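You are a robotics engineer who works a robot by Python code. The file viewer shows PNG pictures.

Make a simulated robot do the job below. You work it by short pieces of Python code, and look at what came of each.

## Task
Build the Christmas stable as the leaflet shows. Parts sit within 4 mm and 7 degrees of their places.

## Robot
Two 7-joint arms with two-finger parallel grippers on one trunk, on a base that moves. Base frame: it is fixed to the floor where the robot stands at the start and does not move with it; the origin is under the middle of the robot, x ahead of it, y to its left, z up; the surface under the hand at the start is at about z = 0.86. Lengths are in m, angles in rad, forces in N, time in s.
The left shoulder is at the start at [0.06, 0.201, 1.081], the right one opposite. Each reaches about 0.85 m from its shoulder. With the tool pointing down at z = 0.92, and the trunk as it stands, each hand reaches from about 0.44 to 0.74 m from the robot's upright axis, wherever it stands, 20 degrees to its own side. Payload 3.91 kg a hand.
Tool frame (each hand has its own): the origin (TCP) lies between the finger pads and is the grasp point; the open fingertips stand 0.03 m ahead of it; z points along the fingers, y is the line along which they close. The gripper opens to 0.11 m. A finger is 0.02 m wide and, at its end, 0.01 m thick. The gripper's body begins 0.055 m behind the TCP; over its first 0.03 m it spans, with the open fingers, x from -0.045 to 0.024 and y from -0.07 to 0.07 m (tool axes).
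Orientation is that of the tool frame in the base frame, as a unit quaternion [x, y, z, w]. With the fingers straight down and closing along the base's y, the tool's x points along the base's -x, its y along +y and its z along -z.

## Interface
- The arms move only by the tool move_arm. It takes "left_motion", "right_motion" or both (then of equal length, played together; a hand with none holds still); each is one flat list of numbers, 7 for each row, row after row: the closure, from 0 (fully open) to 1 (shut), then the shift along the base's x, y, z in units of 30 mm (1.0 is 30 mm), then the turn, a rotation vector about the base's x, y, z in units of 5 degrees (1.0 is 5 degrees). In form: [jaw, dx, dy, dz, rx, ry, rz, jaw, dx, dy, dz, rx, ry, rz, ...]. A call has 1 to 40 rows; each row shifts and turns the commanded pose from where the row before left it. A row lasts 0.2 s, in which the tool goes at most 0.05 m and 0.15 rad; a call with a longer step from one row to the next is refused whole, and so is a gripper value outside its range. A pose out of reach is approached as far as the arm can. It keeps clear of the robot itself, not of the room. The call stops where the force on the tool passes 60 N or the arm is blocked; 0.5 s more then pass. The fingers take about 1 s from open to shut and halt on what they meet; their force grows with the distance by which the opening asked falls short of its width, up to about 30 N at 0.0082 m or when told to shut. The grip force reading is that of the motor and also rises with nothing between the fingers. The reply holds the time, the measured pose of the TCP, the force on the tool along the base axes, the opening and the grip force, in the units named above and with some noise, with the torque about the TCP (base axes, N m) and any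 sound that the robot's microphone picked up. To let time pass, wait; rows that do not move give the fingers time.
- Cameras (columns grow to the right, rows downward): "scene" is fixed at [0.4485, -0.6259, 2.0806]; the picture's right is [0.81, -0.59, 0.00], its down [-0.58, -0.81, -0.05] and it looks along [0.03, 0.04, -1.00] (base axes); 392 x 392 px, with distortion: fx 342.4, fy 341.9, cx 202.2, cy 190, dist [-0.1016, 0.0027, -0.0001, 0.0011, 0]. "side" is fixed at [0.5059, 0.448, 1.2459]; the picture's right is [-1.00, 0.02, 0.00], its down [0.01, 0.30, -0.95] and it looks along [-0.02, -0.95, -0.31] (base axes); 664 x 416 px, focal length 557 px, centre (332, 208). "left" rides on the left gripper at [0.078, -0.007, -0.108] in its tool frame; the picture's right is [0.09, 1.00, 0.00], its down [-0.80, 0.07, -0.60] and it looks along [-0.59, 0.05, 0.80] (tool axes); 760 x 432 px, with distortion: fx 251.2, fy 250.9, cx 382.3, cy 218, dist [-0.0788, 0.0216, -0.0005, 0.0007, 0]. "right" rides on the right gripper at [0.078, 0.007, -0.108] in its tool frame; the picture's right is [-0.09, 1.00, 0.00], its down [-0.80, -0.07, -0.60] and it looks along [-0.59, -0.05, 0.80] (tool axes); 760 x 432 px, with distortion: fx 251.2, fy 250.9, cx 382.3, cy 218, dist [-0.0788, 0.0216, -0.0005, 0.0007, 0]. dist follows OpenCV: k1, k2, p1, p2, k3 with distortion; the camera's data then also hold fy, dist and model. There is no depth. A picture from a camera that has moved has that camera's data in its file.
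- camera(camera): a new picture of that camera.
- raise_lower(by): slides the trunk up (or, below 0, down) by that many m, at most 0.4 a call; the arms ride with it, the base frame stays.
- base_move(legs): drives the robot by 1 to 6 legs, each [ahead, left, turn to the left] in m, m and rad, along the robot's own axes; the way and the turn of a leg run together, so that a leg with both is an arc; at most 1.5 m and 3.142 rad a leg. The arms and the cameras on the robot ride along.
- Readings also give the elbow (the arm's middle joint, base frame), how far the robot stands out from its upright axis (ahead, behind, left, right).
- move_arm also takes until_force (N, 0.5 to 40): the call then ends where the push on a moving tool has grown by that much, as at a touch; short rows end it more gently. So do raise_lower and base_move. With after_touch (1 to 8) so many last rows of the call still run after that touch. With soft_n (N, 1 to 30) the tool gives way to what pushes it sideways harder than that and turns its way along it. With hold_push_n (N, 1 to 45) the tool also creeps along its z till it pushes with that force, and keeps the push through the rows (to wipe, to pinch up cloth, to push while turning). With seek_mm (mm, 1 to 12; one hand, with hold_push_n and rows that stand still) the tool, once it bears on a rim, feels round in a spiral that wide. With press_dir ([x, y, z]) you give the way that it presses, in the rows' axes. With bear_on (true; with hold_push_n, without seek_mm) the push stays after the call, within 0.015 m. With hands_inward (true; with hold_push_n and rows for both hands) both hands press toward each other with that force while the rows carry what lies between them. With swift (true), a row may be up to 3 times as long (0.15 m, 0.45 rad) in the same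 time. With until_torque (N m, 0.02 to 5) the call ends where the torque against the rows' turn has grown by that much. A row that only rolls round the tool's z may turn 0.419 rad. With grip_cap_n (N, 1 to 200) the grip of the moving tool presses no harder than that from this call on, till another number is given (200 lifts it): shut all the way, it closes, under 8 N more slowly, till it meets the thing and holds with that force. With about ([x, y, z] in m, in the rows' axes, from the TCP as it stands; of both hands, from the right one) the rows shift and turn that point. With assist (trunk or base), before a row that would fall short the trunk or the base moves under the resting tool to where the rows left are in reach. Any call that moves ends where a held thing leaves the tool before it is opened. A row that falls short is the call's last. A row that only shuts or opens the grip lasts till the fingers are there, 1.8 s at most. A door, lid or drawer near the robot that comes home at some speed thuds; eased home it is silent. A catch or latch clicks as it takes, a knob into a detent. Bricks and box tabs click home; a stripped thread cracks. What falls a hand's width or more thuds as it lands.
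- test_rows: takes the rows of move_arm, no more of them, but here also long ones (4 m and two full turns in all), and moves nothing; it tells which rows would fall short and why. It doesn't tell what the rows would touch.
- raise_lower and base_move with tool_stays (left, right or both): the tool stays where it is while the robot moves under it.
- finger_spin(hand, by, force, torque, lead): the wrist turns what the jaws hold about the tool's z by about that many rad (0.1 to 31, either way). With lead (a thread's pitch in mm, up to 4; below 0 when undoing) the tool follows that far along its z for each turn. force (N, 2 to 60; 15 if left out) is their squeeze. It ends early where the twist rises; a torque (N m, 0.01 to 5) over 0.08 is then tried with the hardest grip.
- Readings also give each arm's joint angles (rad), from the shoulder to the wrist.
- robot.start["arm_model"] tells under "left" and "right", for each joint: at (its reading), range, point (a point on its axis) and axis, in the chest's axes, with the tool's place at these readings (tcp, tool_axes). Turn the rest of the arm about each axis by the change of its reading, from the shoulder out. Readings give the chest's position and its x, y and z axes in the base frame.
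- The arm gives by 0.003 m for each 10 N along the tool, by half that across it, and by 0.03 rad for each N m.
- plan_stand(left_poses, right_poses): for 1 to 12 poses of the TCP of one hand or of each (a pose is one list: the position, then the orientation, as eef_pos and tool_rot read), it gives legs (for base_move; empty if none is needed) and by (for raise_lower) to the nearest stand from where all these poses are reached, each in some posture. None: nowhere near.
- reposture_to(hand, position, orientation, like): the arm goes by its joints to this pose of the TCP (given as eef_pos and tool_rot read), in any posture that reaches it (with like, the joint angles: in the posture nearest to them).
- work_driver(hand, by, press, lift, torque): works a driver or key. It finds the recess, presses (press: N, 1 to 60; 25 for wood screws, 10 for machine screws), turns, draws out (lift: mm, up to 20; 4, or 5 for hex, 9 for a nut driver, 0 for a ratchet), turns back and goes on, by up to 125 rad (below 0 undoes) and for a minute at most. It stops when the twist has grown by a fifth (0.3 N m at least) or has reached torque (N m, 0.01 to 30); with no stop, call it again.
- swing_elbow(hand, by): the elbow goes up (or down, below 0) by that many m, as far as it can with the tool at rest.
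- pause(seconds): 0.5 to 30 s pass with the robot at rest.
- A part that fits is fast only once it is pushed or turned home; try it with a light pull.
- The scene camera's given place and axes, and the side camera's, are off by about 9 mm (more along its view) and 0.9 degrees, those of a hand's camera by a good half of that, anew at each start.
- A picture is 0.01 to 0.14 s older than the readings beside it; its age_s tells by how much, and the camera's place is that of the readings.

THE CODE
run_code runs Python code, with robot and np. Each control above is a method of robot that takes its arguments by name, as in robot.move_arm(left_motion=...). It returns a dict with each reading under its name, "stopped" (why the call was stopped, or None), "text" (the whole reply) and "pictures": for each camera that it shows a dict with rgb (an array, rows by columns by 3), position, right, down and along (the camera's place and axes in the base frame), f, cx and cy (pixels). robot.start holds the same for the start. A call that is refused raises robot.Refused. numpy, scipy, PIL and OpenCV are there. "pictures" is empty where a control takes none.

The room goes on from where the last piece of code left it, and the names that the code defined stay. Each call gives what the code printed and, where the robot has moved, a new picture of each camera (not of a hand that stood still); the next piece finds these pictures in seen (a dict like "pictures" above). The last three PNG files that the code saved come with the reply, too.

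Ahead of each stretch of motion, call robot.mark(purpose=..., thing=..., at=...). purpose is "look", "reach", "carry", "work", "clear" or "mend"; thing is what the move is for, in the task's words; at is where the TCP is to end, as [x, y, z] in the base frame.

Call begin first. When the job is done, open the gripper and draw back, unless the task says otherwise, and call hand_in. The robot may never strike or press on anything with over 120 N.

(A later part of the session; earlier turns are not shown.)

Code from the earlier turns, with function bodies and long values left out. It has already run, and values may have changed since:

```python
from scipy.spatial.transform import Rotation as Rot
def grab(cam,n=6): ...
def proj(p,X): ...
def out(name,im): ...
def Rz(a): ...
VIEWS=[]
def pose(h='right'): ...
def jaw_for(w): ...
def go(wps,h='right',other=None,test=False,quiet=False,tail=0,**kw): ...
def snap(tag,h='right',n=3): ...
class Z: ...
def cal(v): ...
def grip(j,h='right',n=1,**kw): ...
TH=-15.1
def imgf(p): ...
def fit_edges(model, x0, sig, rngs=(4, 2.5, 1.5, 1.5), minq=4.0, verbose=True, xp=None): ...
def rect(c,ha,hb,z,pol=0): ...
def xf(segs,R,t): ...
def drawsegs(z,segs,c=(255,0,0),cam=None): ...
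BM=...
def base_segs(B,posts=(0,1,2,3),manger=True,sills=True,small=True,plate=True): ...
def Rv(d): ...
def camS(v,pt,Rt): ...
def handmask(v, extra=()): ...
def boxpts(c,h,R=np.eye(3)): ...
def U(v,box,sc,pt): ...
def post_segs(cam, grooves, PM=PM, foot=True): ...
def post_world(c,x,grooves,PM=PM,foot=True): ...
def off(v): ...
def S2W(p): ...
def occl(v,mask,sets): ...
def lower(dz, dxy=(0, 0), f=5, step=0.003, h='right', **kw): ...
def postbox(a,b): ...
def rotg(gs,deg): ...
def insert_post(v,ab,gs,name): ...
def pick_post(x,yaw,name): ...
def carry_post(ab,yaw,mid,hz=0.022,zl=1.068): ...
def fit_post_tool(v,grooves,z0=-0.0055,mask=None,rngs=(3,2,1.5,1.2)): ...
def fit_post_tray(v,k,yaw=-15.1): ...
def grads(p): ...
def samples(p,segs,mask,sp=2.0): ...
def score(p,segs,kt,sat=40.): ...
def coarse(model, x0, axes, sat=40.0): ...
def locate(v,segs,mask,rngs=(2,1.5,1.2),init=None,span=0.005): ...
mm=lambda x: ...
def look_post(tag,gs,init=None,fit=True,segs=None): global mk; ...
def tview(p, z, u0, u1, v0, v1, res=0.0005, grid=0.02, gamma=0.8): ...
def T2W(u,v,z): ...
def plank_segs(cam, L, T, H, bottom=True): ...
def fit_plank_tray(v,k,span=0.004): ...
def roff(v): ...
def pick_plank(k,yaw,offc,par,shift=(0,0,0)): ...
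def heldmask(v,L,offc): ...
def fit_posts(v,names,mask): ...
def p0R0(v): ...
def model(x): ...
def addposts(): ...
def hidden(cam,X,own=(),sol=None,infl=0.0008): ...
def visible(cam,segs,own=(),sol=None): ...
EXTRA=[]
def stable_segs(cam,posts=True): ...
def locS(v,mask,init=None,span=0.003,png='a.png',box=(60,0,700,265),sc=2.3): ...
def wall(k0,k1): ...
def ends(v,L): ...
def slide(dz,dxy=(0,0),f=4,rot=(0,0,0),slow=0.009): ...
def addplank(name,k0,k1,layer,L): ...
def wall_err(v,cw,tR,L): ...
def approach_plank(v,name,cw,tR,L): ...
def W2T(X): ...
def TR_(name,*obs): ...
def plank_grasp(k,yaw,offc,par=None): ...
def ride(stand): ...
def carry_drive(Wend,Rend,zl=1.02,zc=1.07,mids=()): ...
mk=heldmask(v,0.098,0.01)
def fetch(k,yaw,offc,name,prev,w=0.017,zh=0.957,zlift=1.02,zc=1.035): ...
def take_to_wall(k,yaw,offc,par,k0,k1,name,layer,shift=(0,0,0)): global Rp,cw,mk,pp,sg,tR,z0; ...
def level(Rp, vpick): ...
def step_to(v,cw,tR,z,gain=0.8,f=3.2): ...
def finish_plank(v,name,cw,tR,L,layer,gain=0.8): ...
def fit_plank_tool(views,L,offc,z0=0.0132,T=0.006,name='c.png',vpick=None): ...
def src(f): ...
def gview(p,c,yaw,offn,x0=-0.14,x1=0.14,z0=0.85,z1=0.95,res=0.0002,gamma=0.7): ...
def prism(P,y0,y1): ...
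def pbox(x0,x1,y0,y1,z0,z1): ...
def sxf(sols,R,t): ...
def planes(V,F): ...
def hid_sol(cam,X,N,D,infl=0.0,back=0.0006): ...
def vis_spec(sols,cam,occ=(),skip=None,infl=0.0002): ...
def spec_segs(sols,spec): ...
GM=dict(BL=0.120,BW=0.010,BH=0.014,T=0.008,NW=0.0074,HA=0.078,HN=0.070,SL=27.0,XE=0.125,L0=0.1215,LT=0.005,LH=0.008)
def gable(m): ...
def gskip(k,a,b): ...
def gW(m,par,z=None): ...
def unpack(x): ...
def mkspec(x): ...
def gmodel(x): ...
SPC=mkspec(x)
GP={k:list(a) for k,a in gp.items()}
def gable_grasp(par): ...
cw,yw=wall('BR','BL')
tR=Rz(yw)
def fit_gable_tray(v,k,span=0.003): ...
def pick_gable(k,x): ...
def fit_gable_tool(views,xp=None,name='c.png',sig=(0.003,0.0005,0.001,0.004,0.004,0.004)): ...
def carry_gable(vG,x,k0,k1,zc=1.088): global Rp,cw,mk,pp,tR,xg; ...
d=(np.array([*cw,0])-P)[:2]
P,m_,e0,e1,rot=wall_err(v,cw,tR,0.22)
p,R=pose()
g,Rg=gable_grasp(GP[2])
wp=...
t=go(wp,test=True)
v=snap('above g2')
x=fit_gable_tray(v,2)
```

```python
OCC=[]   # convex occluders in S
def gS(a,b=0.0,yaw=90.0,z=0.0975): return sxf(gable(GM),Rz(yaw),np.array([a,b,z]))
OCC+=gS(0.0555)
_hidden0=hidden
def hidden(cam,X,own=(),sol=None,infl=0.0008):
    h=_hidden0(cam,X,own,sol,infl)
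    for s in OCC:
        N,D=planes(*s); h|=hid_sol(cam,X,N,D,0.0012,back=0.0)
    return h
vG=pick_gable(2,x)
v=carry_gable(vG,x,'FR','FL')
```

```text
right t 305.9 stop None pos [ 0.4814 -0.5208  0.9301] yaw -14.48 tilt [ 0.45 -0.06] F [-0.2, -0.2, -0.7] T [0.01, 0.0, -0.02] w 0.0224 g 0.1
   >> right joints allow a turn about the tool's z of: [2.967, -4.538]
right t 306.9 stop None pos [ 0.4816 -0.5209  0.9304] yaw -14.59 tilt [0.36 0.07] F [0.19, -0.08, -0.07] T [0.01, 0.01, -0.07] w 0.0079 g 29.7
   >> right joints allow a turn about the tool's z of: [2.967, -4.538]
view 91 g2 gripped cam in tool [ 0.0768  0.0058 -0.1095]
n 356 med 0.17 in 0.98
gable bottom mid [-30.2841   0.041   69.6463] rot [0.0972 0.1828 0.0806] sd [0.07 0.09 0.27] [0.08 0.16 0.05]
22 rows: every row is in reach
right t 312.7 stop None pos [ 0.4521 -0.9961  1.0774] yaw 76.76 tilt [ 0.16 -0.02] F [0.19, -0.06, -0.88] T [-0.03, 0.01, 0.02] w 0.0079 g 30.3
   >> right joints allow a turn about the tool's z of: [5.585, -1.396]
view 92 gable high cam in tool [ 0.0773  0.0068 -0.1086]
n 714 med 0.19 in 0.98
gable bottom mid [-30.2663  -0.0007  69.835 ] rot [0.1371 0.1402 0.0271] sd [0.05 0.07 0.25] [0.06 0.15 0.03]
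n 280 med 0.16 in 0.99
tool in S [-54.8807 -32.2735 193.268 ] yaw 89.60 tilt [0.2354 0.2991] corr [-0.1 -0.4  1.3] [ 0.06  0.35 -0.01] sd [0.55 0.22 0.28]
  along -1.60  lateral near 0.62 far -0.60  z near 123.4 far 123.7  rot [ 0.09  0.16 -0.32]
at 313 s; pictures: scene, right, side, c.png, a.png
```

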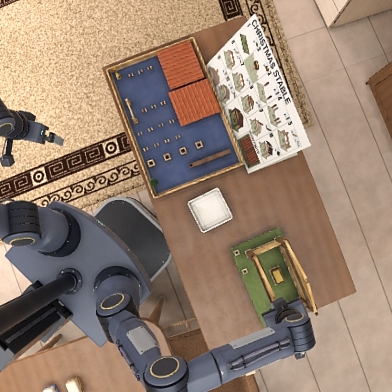

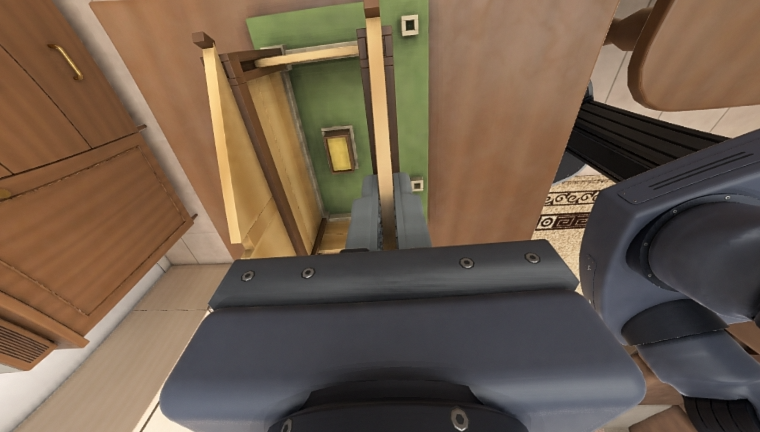

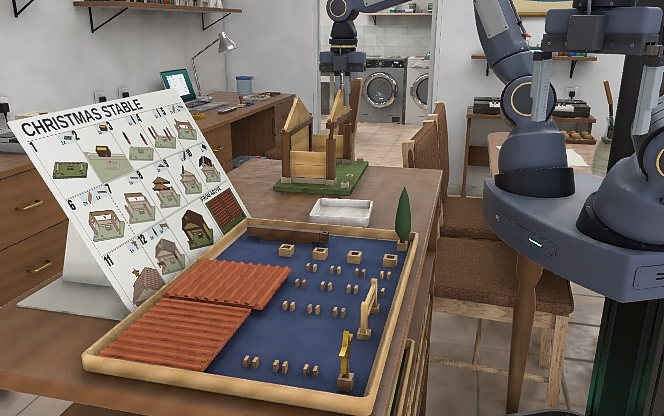

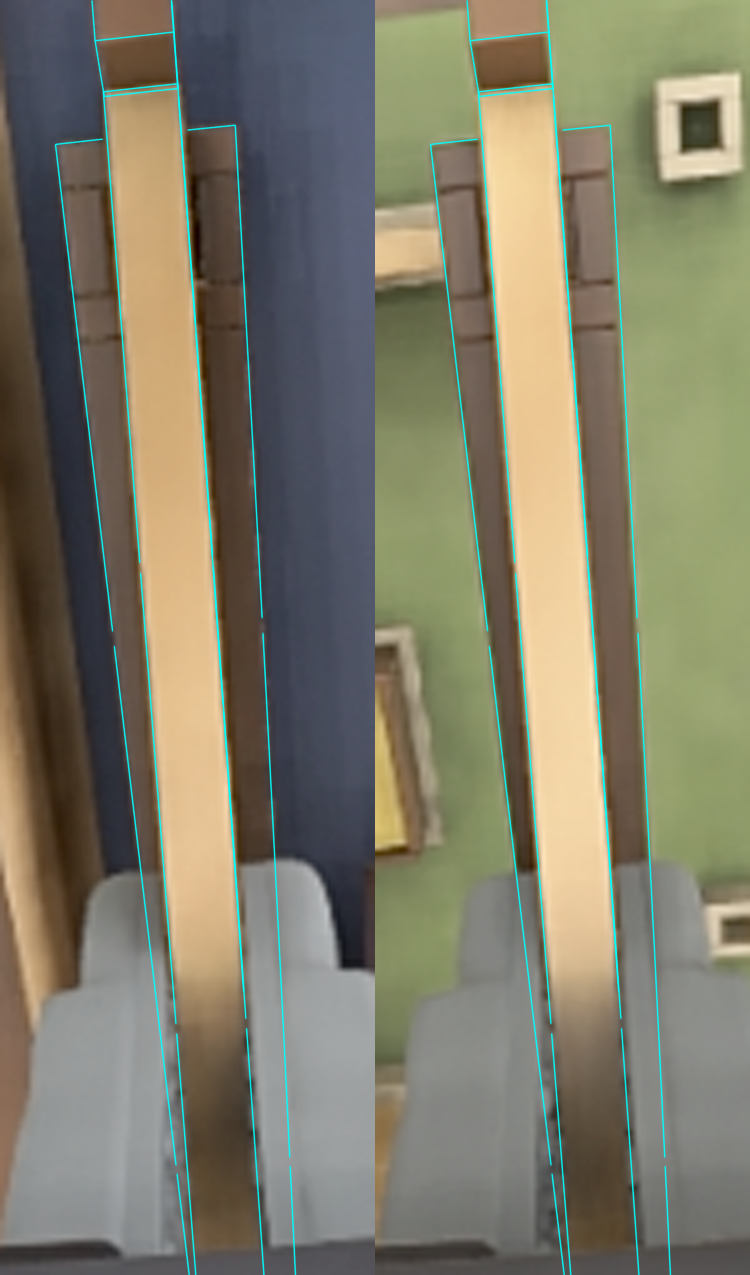

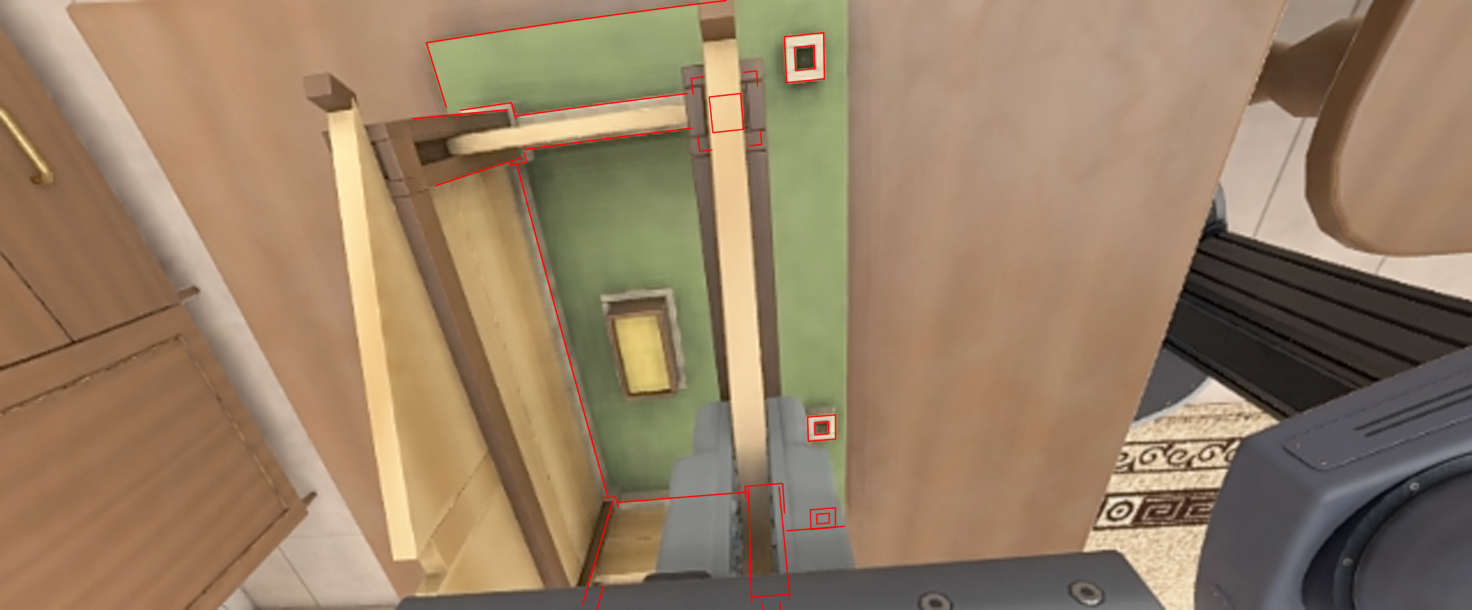

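```python
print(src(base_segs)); print(BM)
v89=VIEWS[89]; occ=OCC[:]; OCC[:]=gS(0.0555)
mk89=handmask(v89); locS(v89,mk89,png=None)
def fit_gable_S(views,masks,x0,sig=(0.002,0.002,0.001,0.01,0.004,0.01),occ=(),name='b.png',box=(150,0,450,265)):
    so=lambda x:sxf(gable(GM),Rv(x[3:6])@Rz(90),x[:3])
    cs=[camS(v,*v['S']) for v in views]
    sps=[vis_spec(so(np.array(x0,float)),c['position'],occ=occ,skip=gskip) for c in cs]
    mm=lambda x:[(c,spec_segs(so(x),sp),m) for c,sp,m in zip(cs,sps,masks)]
    x,sd=fit_edges(mm,x0,sig,rngs=(2.5,1.5,1.2))
    print('gable in S',np.round(x[:3]*1000,2),np.round(np.degrees(x[3:]),2),'sd',np.round(sd[:3]*1000,2),np.round(np.degrees(sd[3:]),2))
    c,sg,_=mm(x)[-1]; drawsegs(Z(c,box,4,gamma=0.75),sg).save(name)
    return x
xb=fit_gable_S([v89],[mk89],[0.0555,0,0.0975,0,0,0],name='a.png')
xb2=fit_gable_S([v],[mk],[0.0555,0,0.0975,0,0,0])
```

```text
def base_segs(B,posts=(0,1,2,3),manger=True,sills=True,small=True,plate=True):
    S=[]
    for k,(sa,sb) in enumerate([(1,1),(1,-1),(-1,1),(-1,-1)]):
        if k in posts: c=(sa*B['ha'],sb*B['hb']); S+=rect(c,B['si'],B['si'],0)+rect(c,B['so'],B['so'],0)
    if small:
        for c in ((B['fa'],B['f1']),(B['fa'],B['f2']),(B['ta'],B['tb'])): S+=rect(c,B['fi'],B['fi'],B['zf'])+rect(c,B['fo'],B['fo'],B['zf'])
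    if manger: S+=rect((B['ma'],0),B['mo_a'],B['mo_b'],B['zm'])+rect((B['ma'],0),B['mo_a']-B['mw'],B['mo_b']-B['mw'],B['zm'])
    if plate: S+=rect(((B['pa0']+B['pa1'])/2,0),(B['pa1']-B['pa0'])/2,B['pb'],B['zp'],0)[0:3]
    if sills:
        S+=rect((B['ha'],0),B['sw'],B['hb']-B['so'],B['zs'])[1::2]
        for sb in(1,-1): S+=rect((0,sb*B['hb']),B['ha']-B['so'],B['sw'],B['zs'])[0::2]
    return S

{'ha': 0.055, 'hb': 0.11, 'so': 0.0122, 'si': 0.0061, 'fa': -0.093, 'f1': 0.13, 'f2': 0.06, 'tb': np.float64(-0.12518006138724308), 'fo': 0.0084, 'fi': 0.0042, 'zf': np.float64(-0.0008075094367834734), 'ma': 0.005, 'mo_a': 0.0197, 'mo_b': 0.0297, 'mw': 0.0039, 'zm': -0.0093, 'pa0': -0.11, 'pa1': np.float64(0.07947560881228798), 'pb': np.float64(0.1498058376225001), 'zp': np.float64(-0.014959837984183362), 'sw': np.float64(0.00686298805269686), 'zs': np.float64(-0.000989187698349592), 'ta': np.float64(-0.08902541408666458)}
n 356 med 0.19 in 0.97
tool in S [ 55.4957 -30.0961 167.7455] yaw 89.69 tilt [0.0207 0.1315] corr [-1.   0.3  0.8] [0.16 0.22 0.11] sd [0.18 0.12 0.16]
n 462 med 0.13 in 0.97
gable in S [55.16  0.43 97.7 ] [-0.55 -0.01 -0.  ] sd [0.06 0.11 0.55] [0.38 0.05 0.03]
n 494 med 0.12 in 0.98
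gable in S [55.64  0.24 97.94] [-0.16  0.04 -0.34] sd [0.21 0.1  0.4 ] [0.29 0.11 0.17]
at 313 s; pictures: a.png, b.png
```

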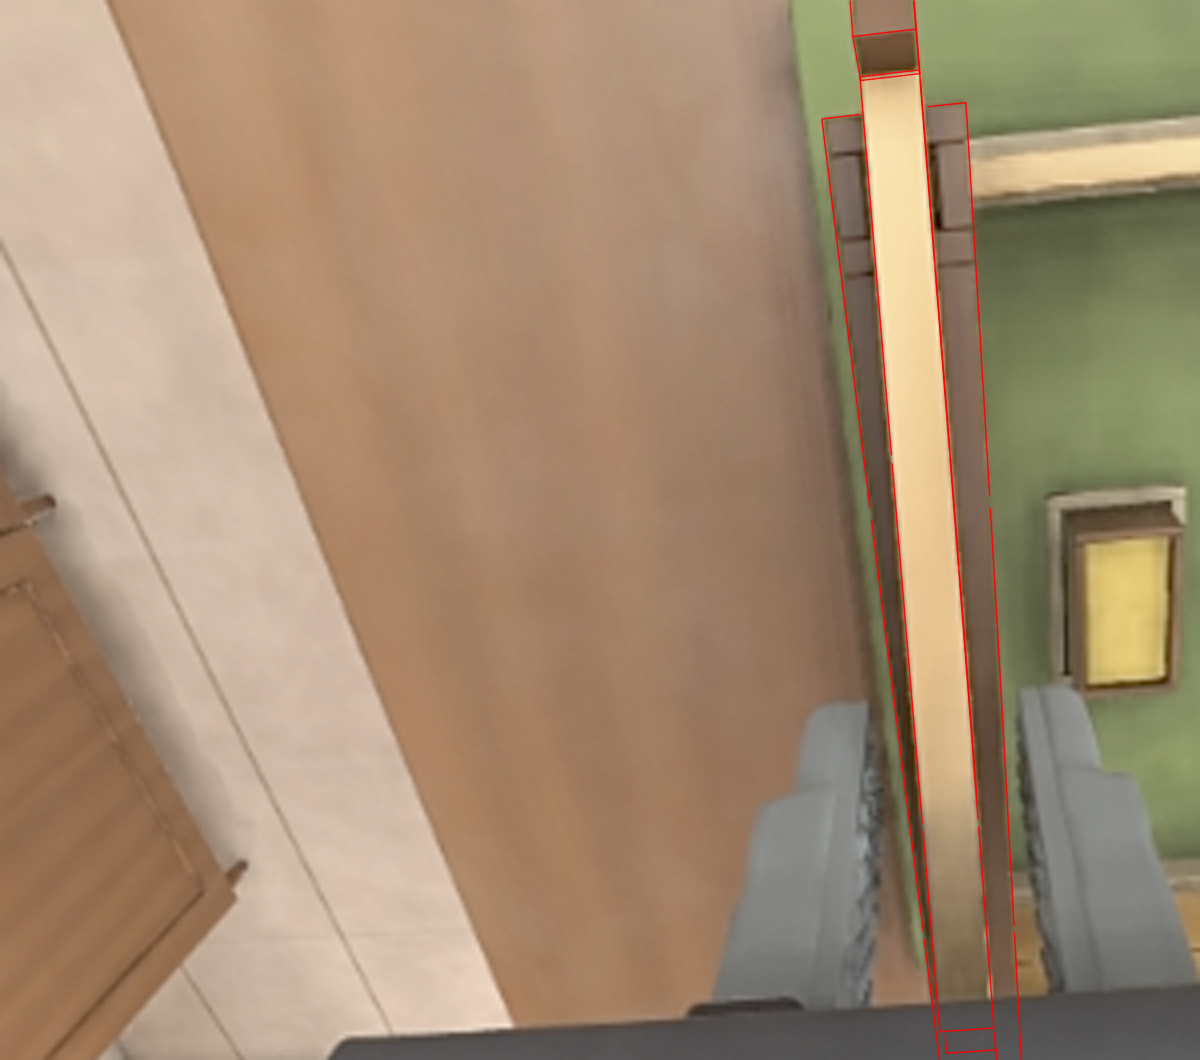

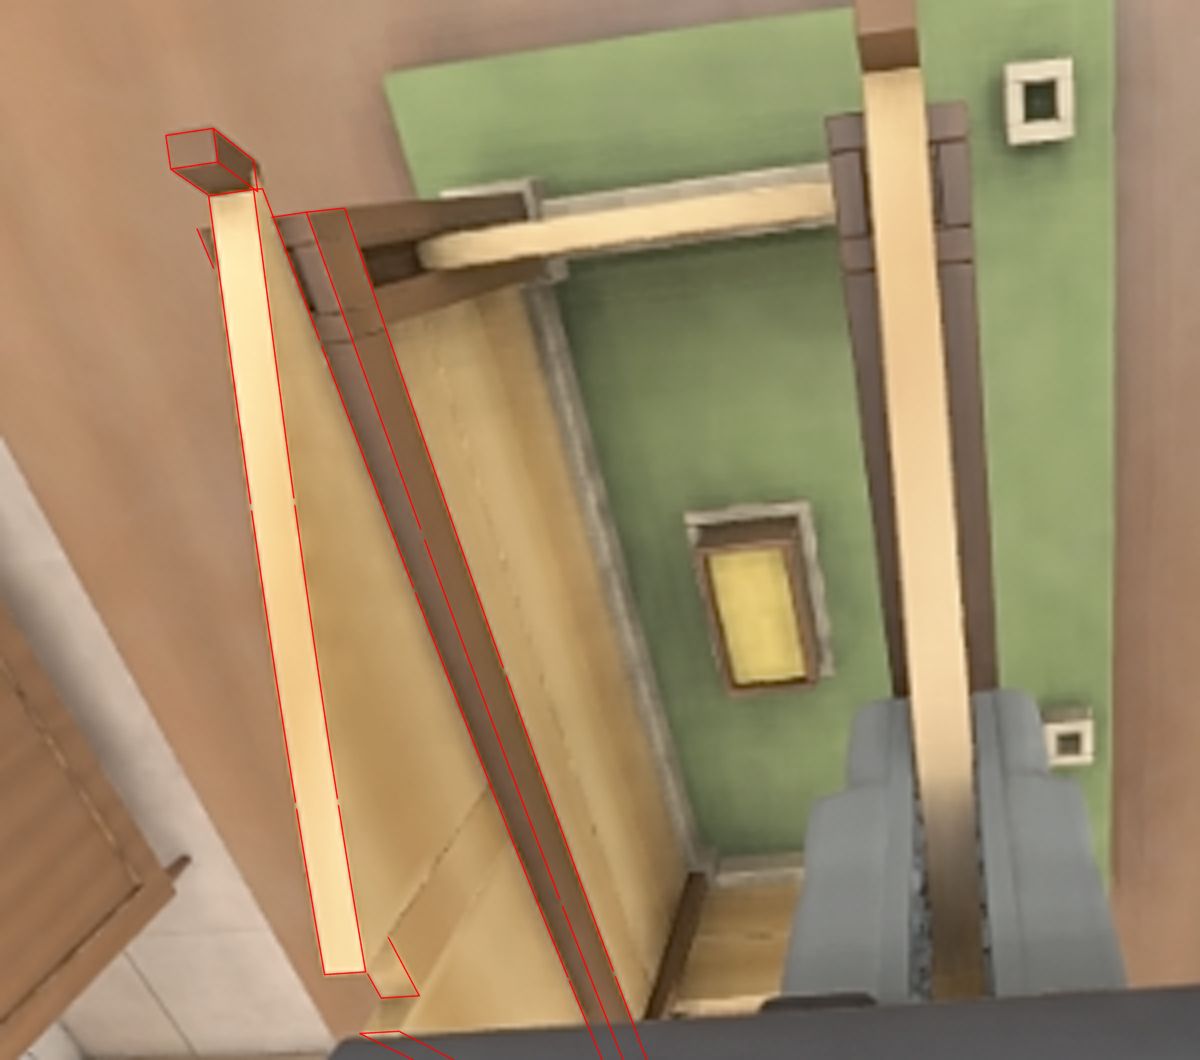

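```python
GB=gS(0.0552,0.00035,90,0.0977)
OCC[:]=GB
def solid_extra(sols,skip=None):
    def f(cam):
        others=[s for s in OCC if not any(s is q for q in sols)]
        return spec_segs(sols,vis_spec(sols,cam,occ=others,skip=skip))
    return f
EXTRA[:]=[solid_extra(GB,gskip)]
# plate's front edge from earlier located views
vs=[VIEWS[i] for i in (80,81,86,87)]
for q in vs: imgf(q); grads(q)
mm=lambda x:[(camS(q,*q['S']),[(np.array([x[0],b0,BM['zp']]),np.array([x[0],b0+0.04,BM['zp']]),0) for b0 in (-0.08,-0.04,0.0,0.04)],None) for q in vs]
x0=coarse(mm,[-0.11],[(0,np.arange(-0.008,0.008,0.0005))]); xx,sd=fit_edges(mm,x0,[0.003],rngs=(2,1.5)); print(xx,sd)
BM['pa0']=float(xx[0])
EXTRA.append(lambda cam: visible(cam,[(np.array([BM['pa0'],b0,BM['zp']]),np.array([BM['pa0'],b0+0.05,BM['zp']]),0) for b0 in np.arange(-0.15,0.11,0.05)]))
locS(v,mk); wall_err(v,cw,tR,0.22)
r=step_to(v,cw,tR,0.1125,gain=0.85)
v=snap('gable hover'); locS(v,mk); P,m_,e0,e1,rot=wall_err(v,cw,tR,0.22)
Z(robot.camera(camera='side')['pictures']['side'],(270,70,370,170),8).save('c.png')
```

```text
n 254 med 0.12 in 0.95
[-0.1101] [0.]
n 870 med 0.15 in 0.98
tool in S [-55.1759 -32.232  193.029 ] yaw 89.69 tilt [0.1741 0.2657] corr [-0.4 -0.3  1. ] [0.   0.31 0.08] sd [0.14 0.12 0.1 ]
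  along -1.64  lateral near 0.75 far -0.13  z near 123.2 far 123.3  rot [ 0.03  0.13 -0.23]
right t 314.0 stop None pos [ 0.453  -0.9934  1.0665] yaw 77.25 tilt [-0.07  0.09] F [0.0, 0.7, -0.4] T [-0.07, 0.03, -0.01] w 0.0079 g 30.4
   >> right joints allow a turn about the tool's z of: [5.585, -1.396]
view 93 gable hover cam in tool [ 0.0788  0.0063 -0.1079]
n 885 med 0.18 in 0.97
tool in S [-54.9376 -30.505  181.8129] yaw 90.18 tilt [0.1393 0.3272] corr [-0.6 -0.8  1. ] [0.09 0.26 0.08] sd [0.15 0.11 0.11]
  along 0.05  lateral near -0.08 far 0.90  z near 112.1 far 112.1  rot [-0.    0.19  0.25]
at 314 s; pictures: scene, right, side, a.png, c.png
```

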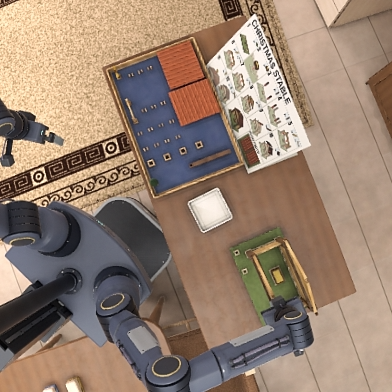

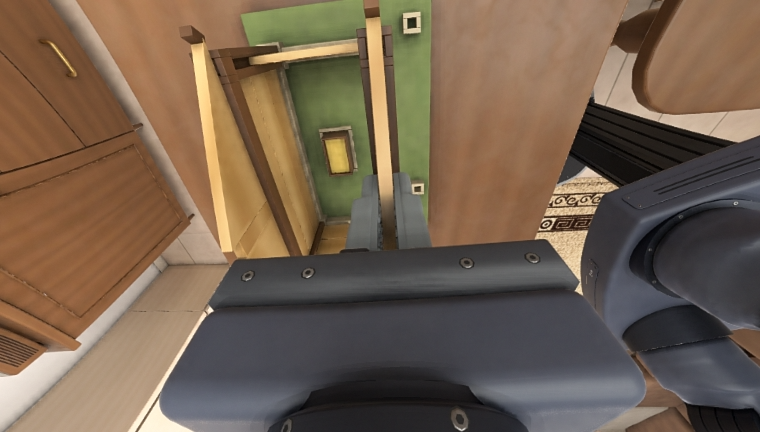

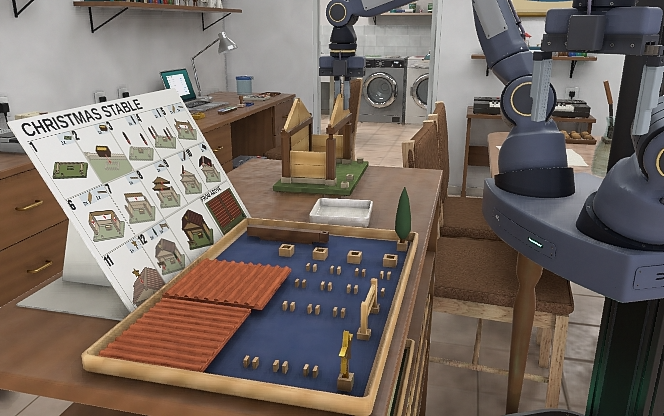

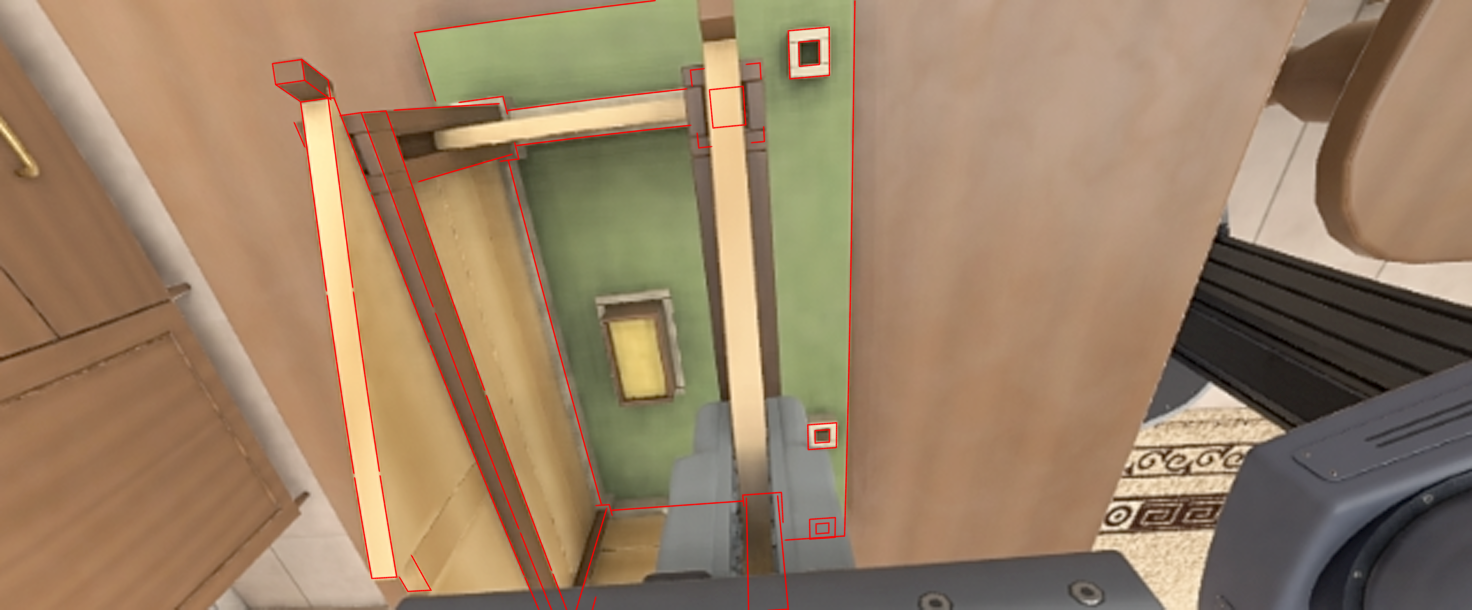

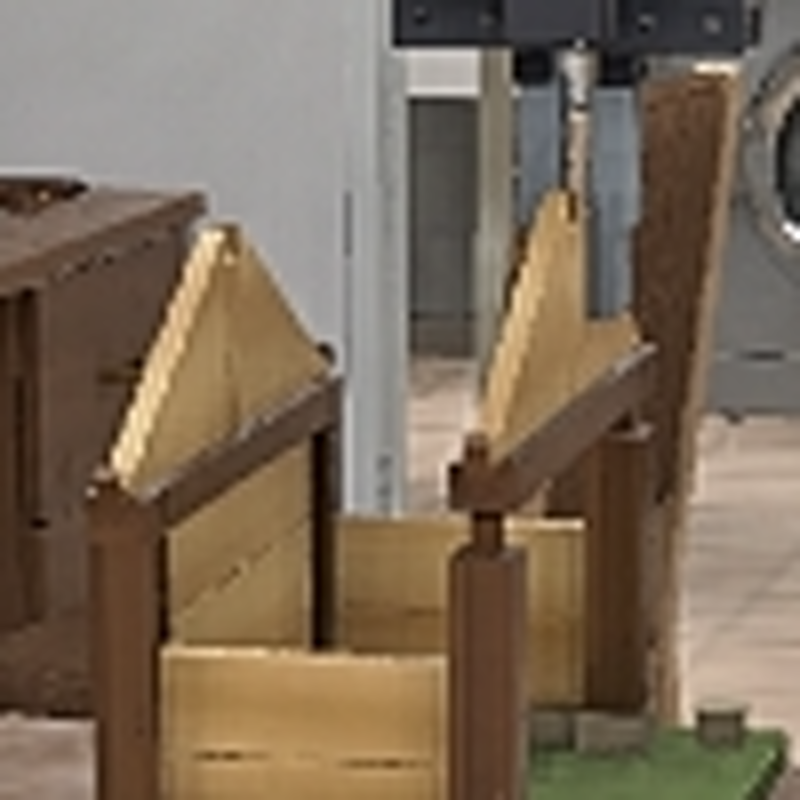

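```python
d=(np.array([*cw,0])-P)[:2]; print(d)
slide(P[2]-0.0977+0.003,d*0.9,rot=(0,0,0),slow=0.010,f=4.5)
v=snap('gable down'); locS(v,mk); P,m_,e0,e1,rot=wall_err(v,cw,tR,0.22)
Z(robot.camera(camera='side')['pictures']['side'],(270,70,370,170),8).save('c.png')
```

```text
[ 0.0004 -0.    ]
right t 316.4 stop stopped in row 8 (right hand): the force on the tool changed by as much as was asked; the commanded pose now lies on the row's line, as far along as the tool got pos [ 0.4535 -0.9936  1.0533] yaw 77.18 tilt [ 0.07 -0.09] F [0.5, -0.4, 0.4] T [-0.19, 0.01, -0.02] w 0.0079 g 29.7
   >> right joints allow a turn about the tool's z of: [5.585, -1.396]
   >> stopped in row 8 (right hand): the force on the tool changed by as much as was asked; the commanded pose now lies on the row's line, as far along as the tool got
sank 13.2 mm
view 94 gable down cam in tool [ 0.0793  0.0053 -0.1078]
n 885 med 0.17 in 0.98
tool in S [-54.697  -30.1714 168.4086] yaw 90.13 tilt [0.199  0.2396] corr [-1.5 -0.1  0.9] [0.05 0.32 0.12] sd [0.13 0.09 0.09]
  along 0.45  lateral near -0.36 far 0.43  z near 98.6 far 98.8  rot [0.06 0.1  0.21]
at 316 s; pictures: scene, right, side, a.png, c.png
```

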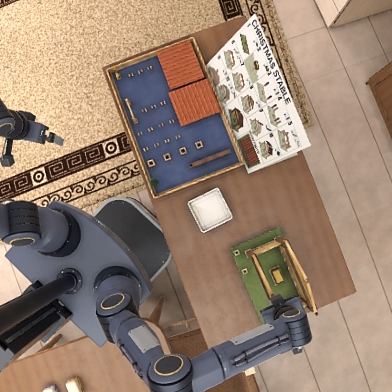

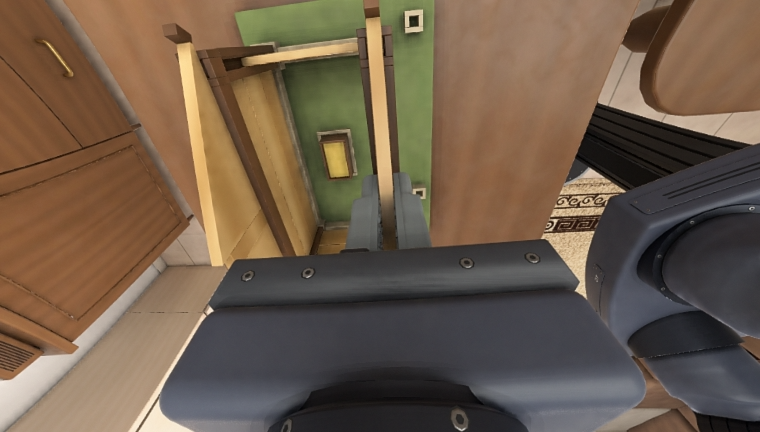

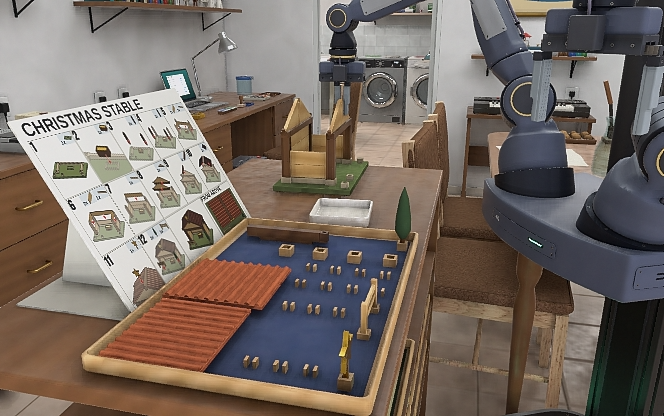

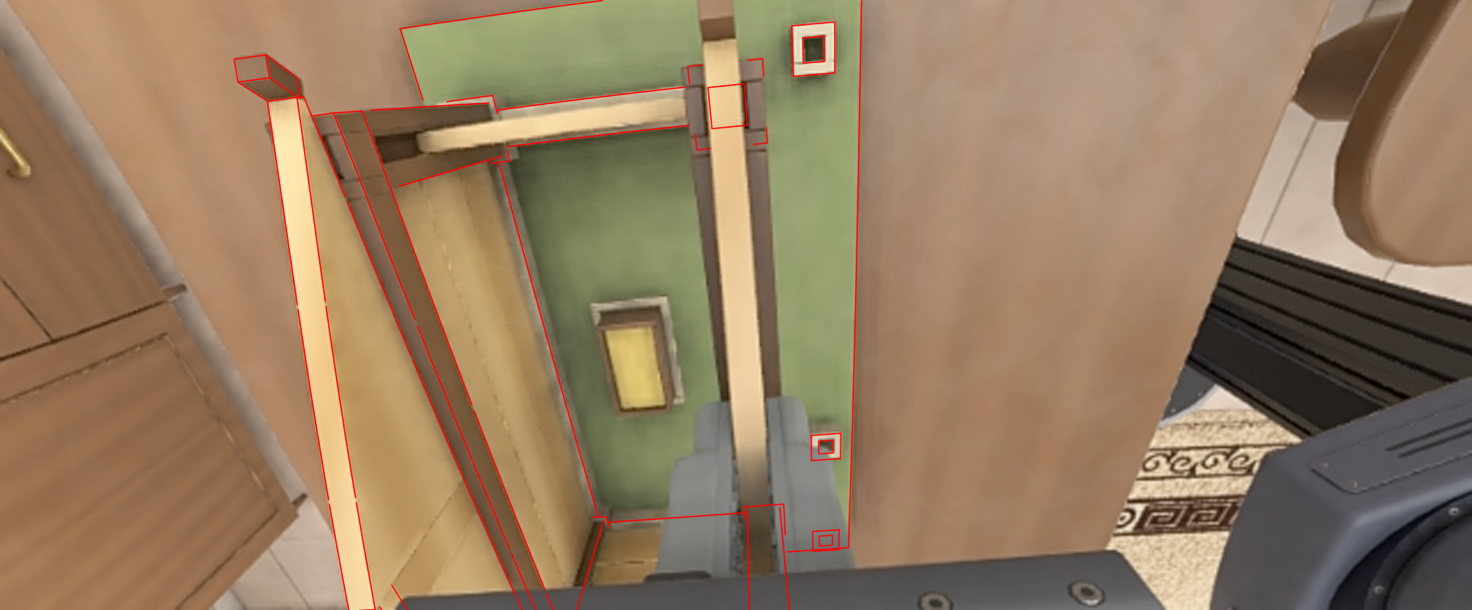

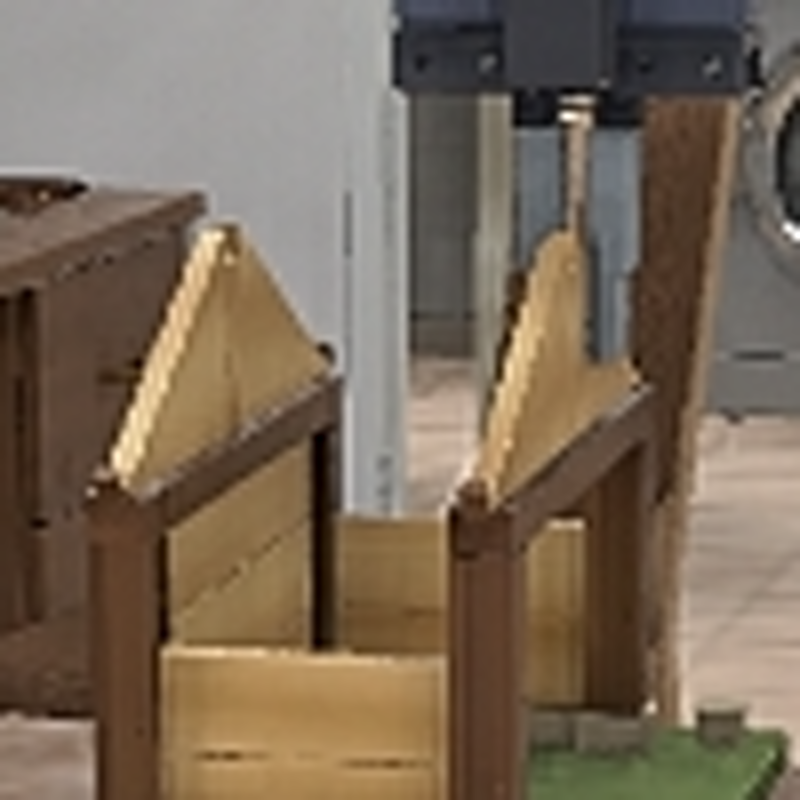

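```python
sp_=grab('side',8) if True else None
print(sp_.keys())
Z(sp_,(240,215,340,255),14,gamma=0.6).save('a.png')
RP=(0.68,-0.342); RY=0.0
ims=[]
for i in (18,19,41,42,85,84,91):
    c=cal(VIEWS[i]); side=np.sign(W2T(c['position'])[1]-RP[1])
    ims.append(gview(c,RP,RY,side*0.007,x0=-0.1,x1=0.1,z0=0.855,z1=0.89,res=0.00015,gamma=0.55))
out('b.png',np.vstack(ims))
out('c.png',np.hstack([tview(cal(VIEWS[i]),0.882,0.59,0.79,-0.365,-0.32,res=0.0002,grid=0.01,gamma=0.6) for i in (18,28,40,84,85,90)]))
```

```text
dict_keys(['position', 'right', 'down', 'along', 'f', 'cx', 'cy', 'age_s', 'rgb', 'all'])
at 316 s; pictures: a.png, b.png, c.png
```

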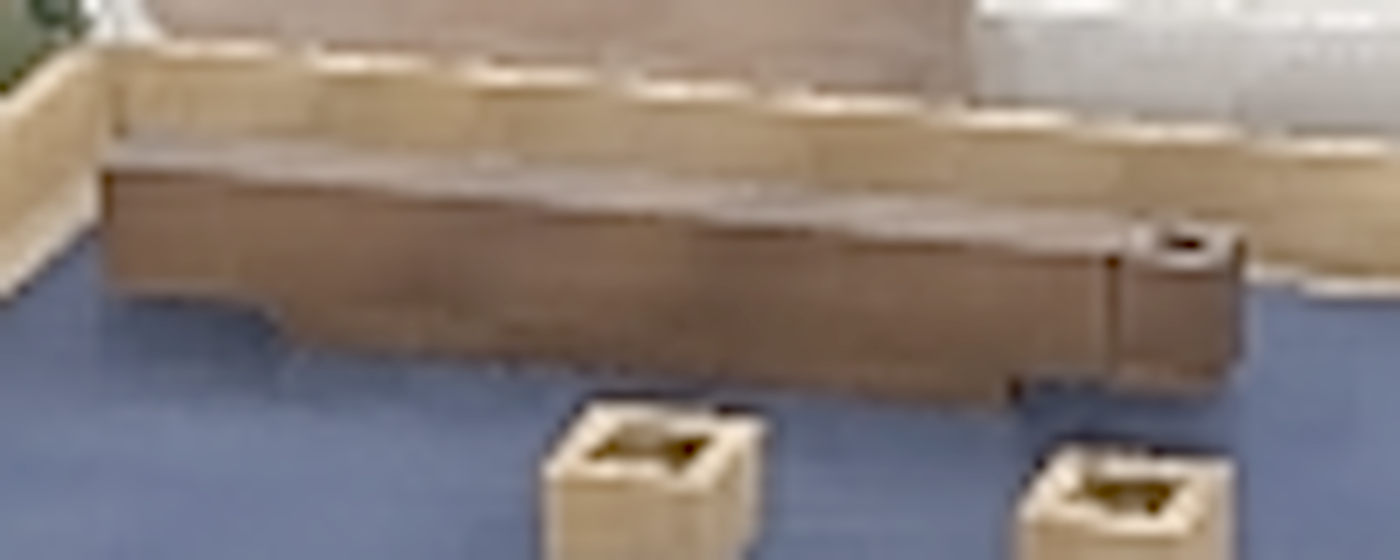

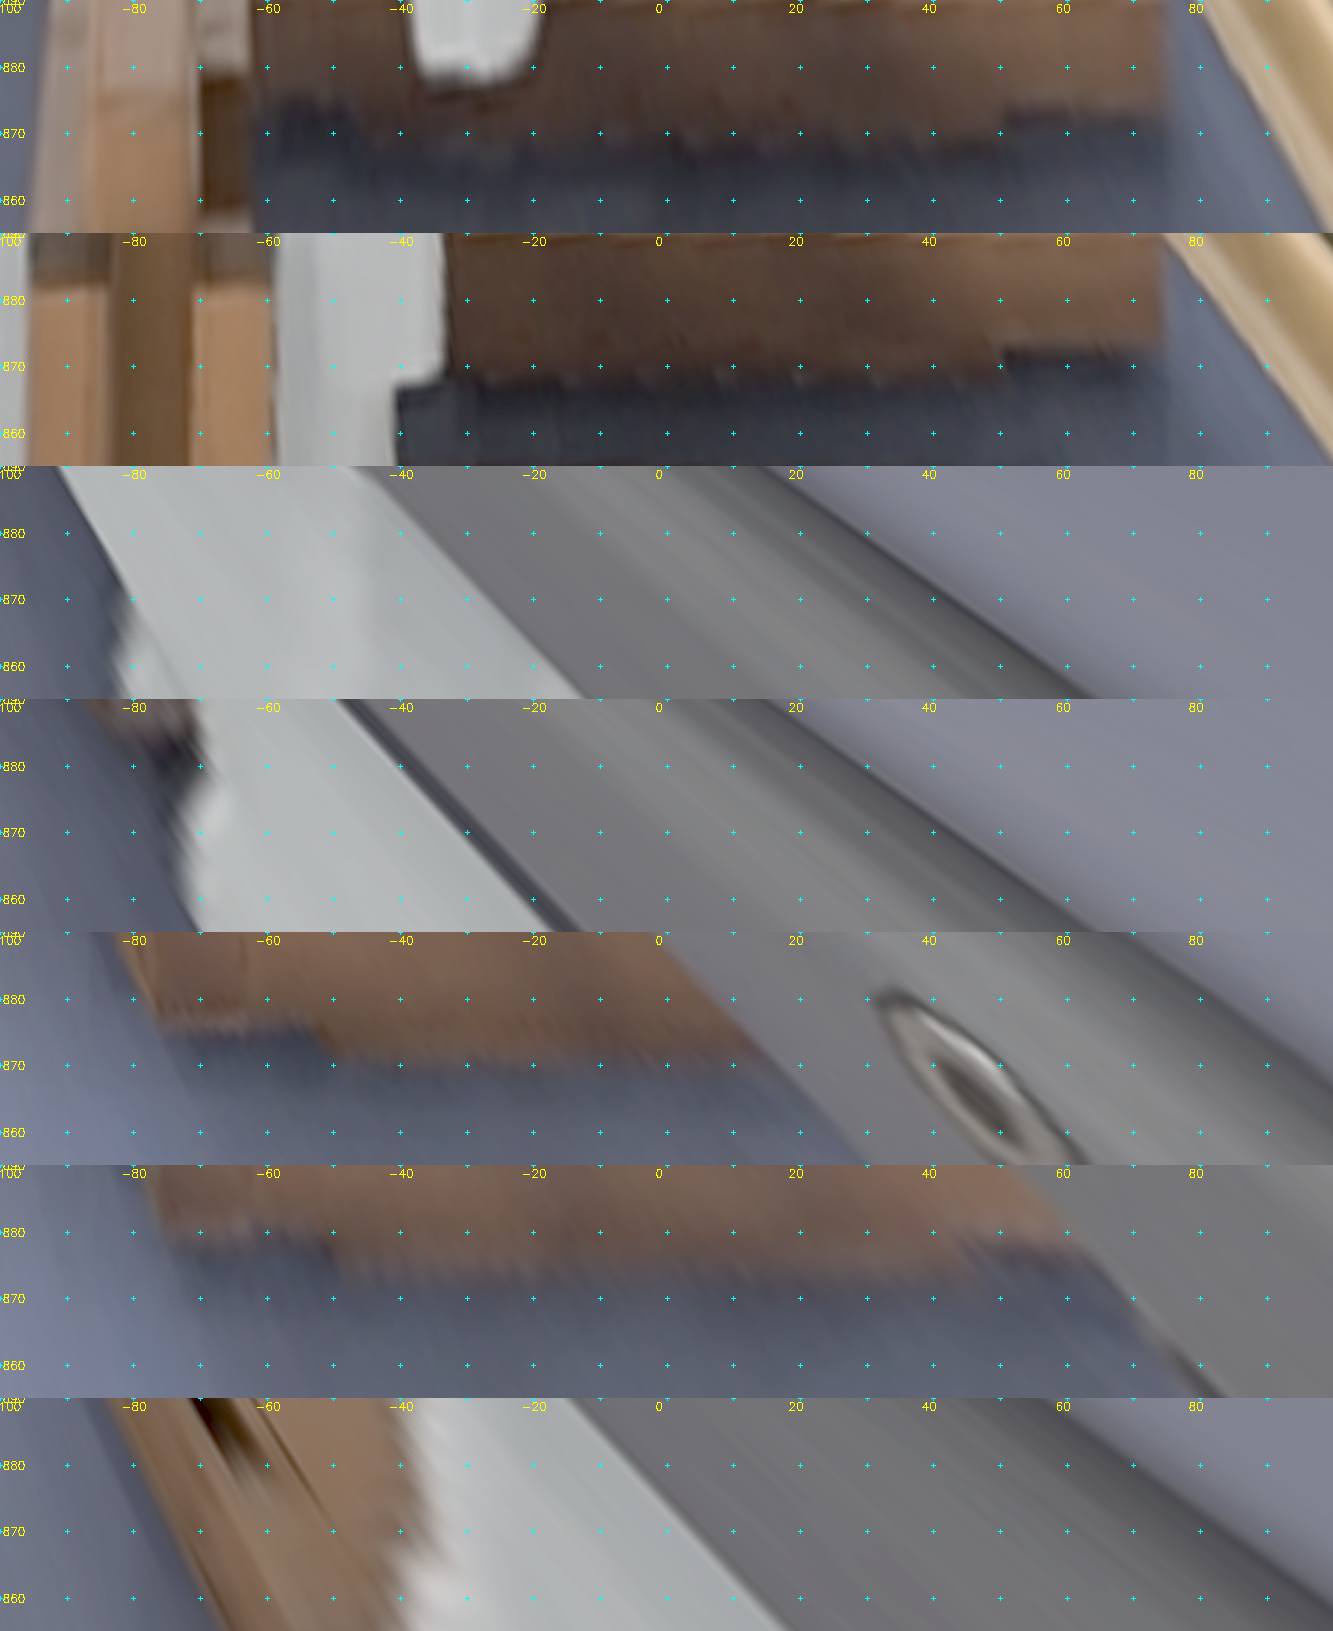

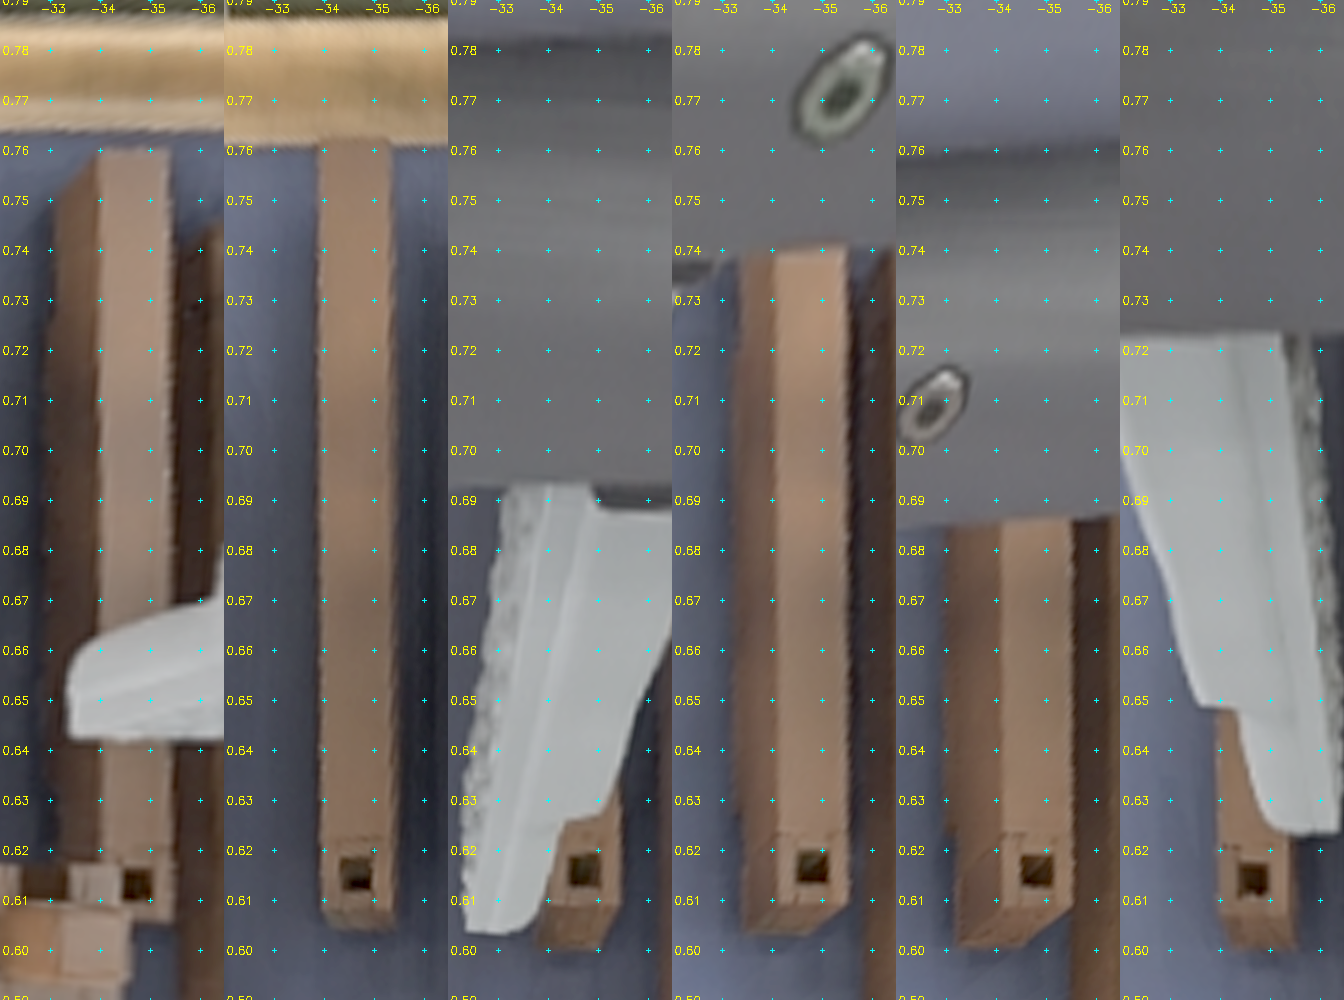

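```python
RM=dict(L=0.075,W=0.007,H=0.023,H1=0.005,KL=0.050,HX=0.068,HS=0.003)
def ridge(m): return [pbox(-m['L'],m['L'],-m['W'],m['W'],m['H1'],m['H']),pbox(-m['KL'],m['KL'],-m['W'],m['W'],0,m['H1'])]
def rskip(k,a,b): return (k==0 and (a,b) in((0,1),(4,5))) or (k==1 and (a,b) in((2,3),(6,7)))
def ridge_segs(m,R,t,spec,cam=None):
    S=spec_segs(sxf(ridge(m),R,t),spec)+xf(rect((-m['HX'],0),m['HS'],m['HS'],m['H']),R,t)
    return S
idx=[18,19,28,29,84,85,90,91,40]
CV={i:cal(VIEWS[i]) for i in idx}
for c in CV.values(): imgf(c); grads(c)
MK={i:handmask(VIEWS[i],[boxpts([0,0,0.04],[0.011,0.011,0.065])] if i in (19,29) else []) for i in idx}
keys=list(RM); n=len(keys)
occs=gW(GM,GP[1])+gW(GM,GP[2])
def rmodel(x):
    m=dict(zip(keys,x[:n])); R=Rz(TH+x[n+2]); t=T2W(x[n],x[n+1],x[n+3]); o=x[n+4:].reshape(-1,3)
    return [(CV[i],ridge_segs(m,R,t+o[j],SPC[i]),MK[i]) for j,i in enumerate(idx)]
x=np.r_[[RM[k] for k in keys],0.684,-0.3465,0.3,0.861,np.zeros(3*len(idx))]
SPC={i:vis_spec(sxf(ridge(RM),Rz(TH),T2W(0.684,-0.3465,0.861)),CV[i]['position'],occ=occs,skip=rskip) for i in idx}
g=np.arange(-0.002,0.0021,0.0005)
x=coarse(rmodel,x,[(n,g),(n+1,g),(2,[-0.002,-0.001,0,0.001])]); print(x[:n+4])
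sig=np.r_[[0.002]*n,0.003,0.003,1,0.0007,[0.0008]*(3*len(idx))]
x,sd=fit_edges(rmodel,x,sig,rngs=(2.5,1.5,1.2),minq=3)
print({k:round(v*1000,2) for k,v in zip(keys,x)},x[n:n+4],np.round(sd[:n]*1000,2))
ims=[]
for (c,sg,mk_),i in zip(rmodel(x),idx):
    if i in(18,28,84,85):
        u=np.array([proj(c,s[j]) for s in sg for j in(0,1)]); x0,y0=np.maximum(u.min(0)-8,0).astype(int); x1,y1=np.minimum(u.max(0)+8,[760,270]).astype(int)
        ims.append(drawsegs(Z(c,(x0,y0,x1,y1),7,gamma=0.6),sg).im)
H_=max(a.shape[0] for a in ims[2:]); out('a.png',np.hstack([np.pad(a,((0,H_-a.shape[0]),(0,0),(0,0))) for a in ims[2:]]))
W_=max(a.shape[1] for a in ims[:2]); out('b.png',np.vstack([np.pad(a,((0,0),(0,W_-a.shape[1]),(0,0))) for a in ims[:2]]))
xr=x
```

```text
[ 0.075   0.007   0.024   0.005   0.05    0.068   0.003   0.6825 -0.346   0.3     0.861 ]
n 1269 med 0.12 in 0.97
{'L': np.float64(76.28), 'W': np.float64(6.95), 'H': np.float64(23.15), 'H1': np.float64(4.92), 'KL': np.float64(51.22), 'HX': np.float64(69.36), 'HS': np.float64(3.2)} [ 0.6836 -0.3463  0.1862  0.8615] [0.2  0.02 0.15 0.27 0.45 0.2  0.05]
at 316 s; pictures: a.png, b.png
```

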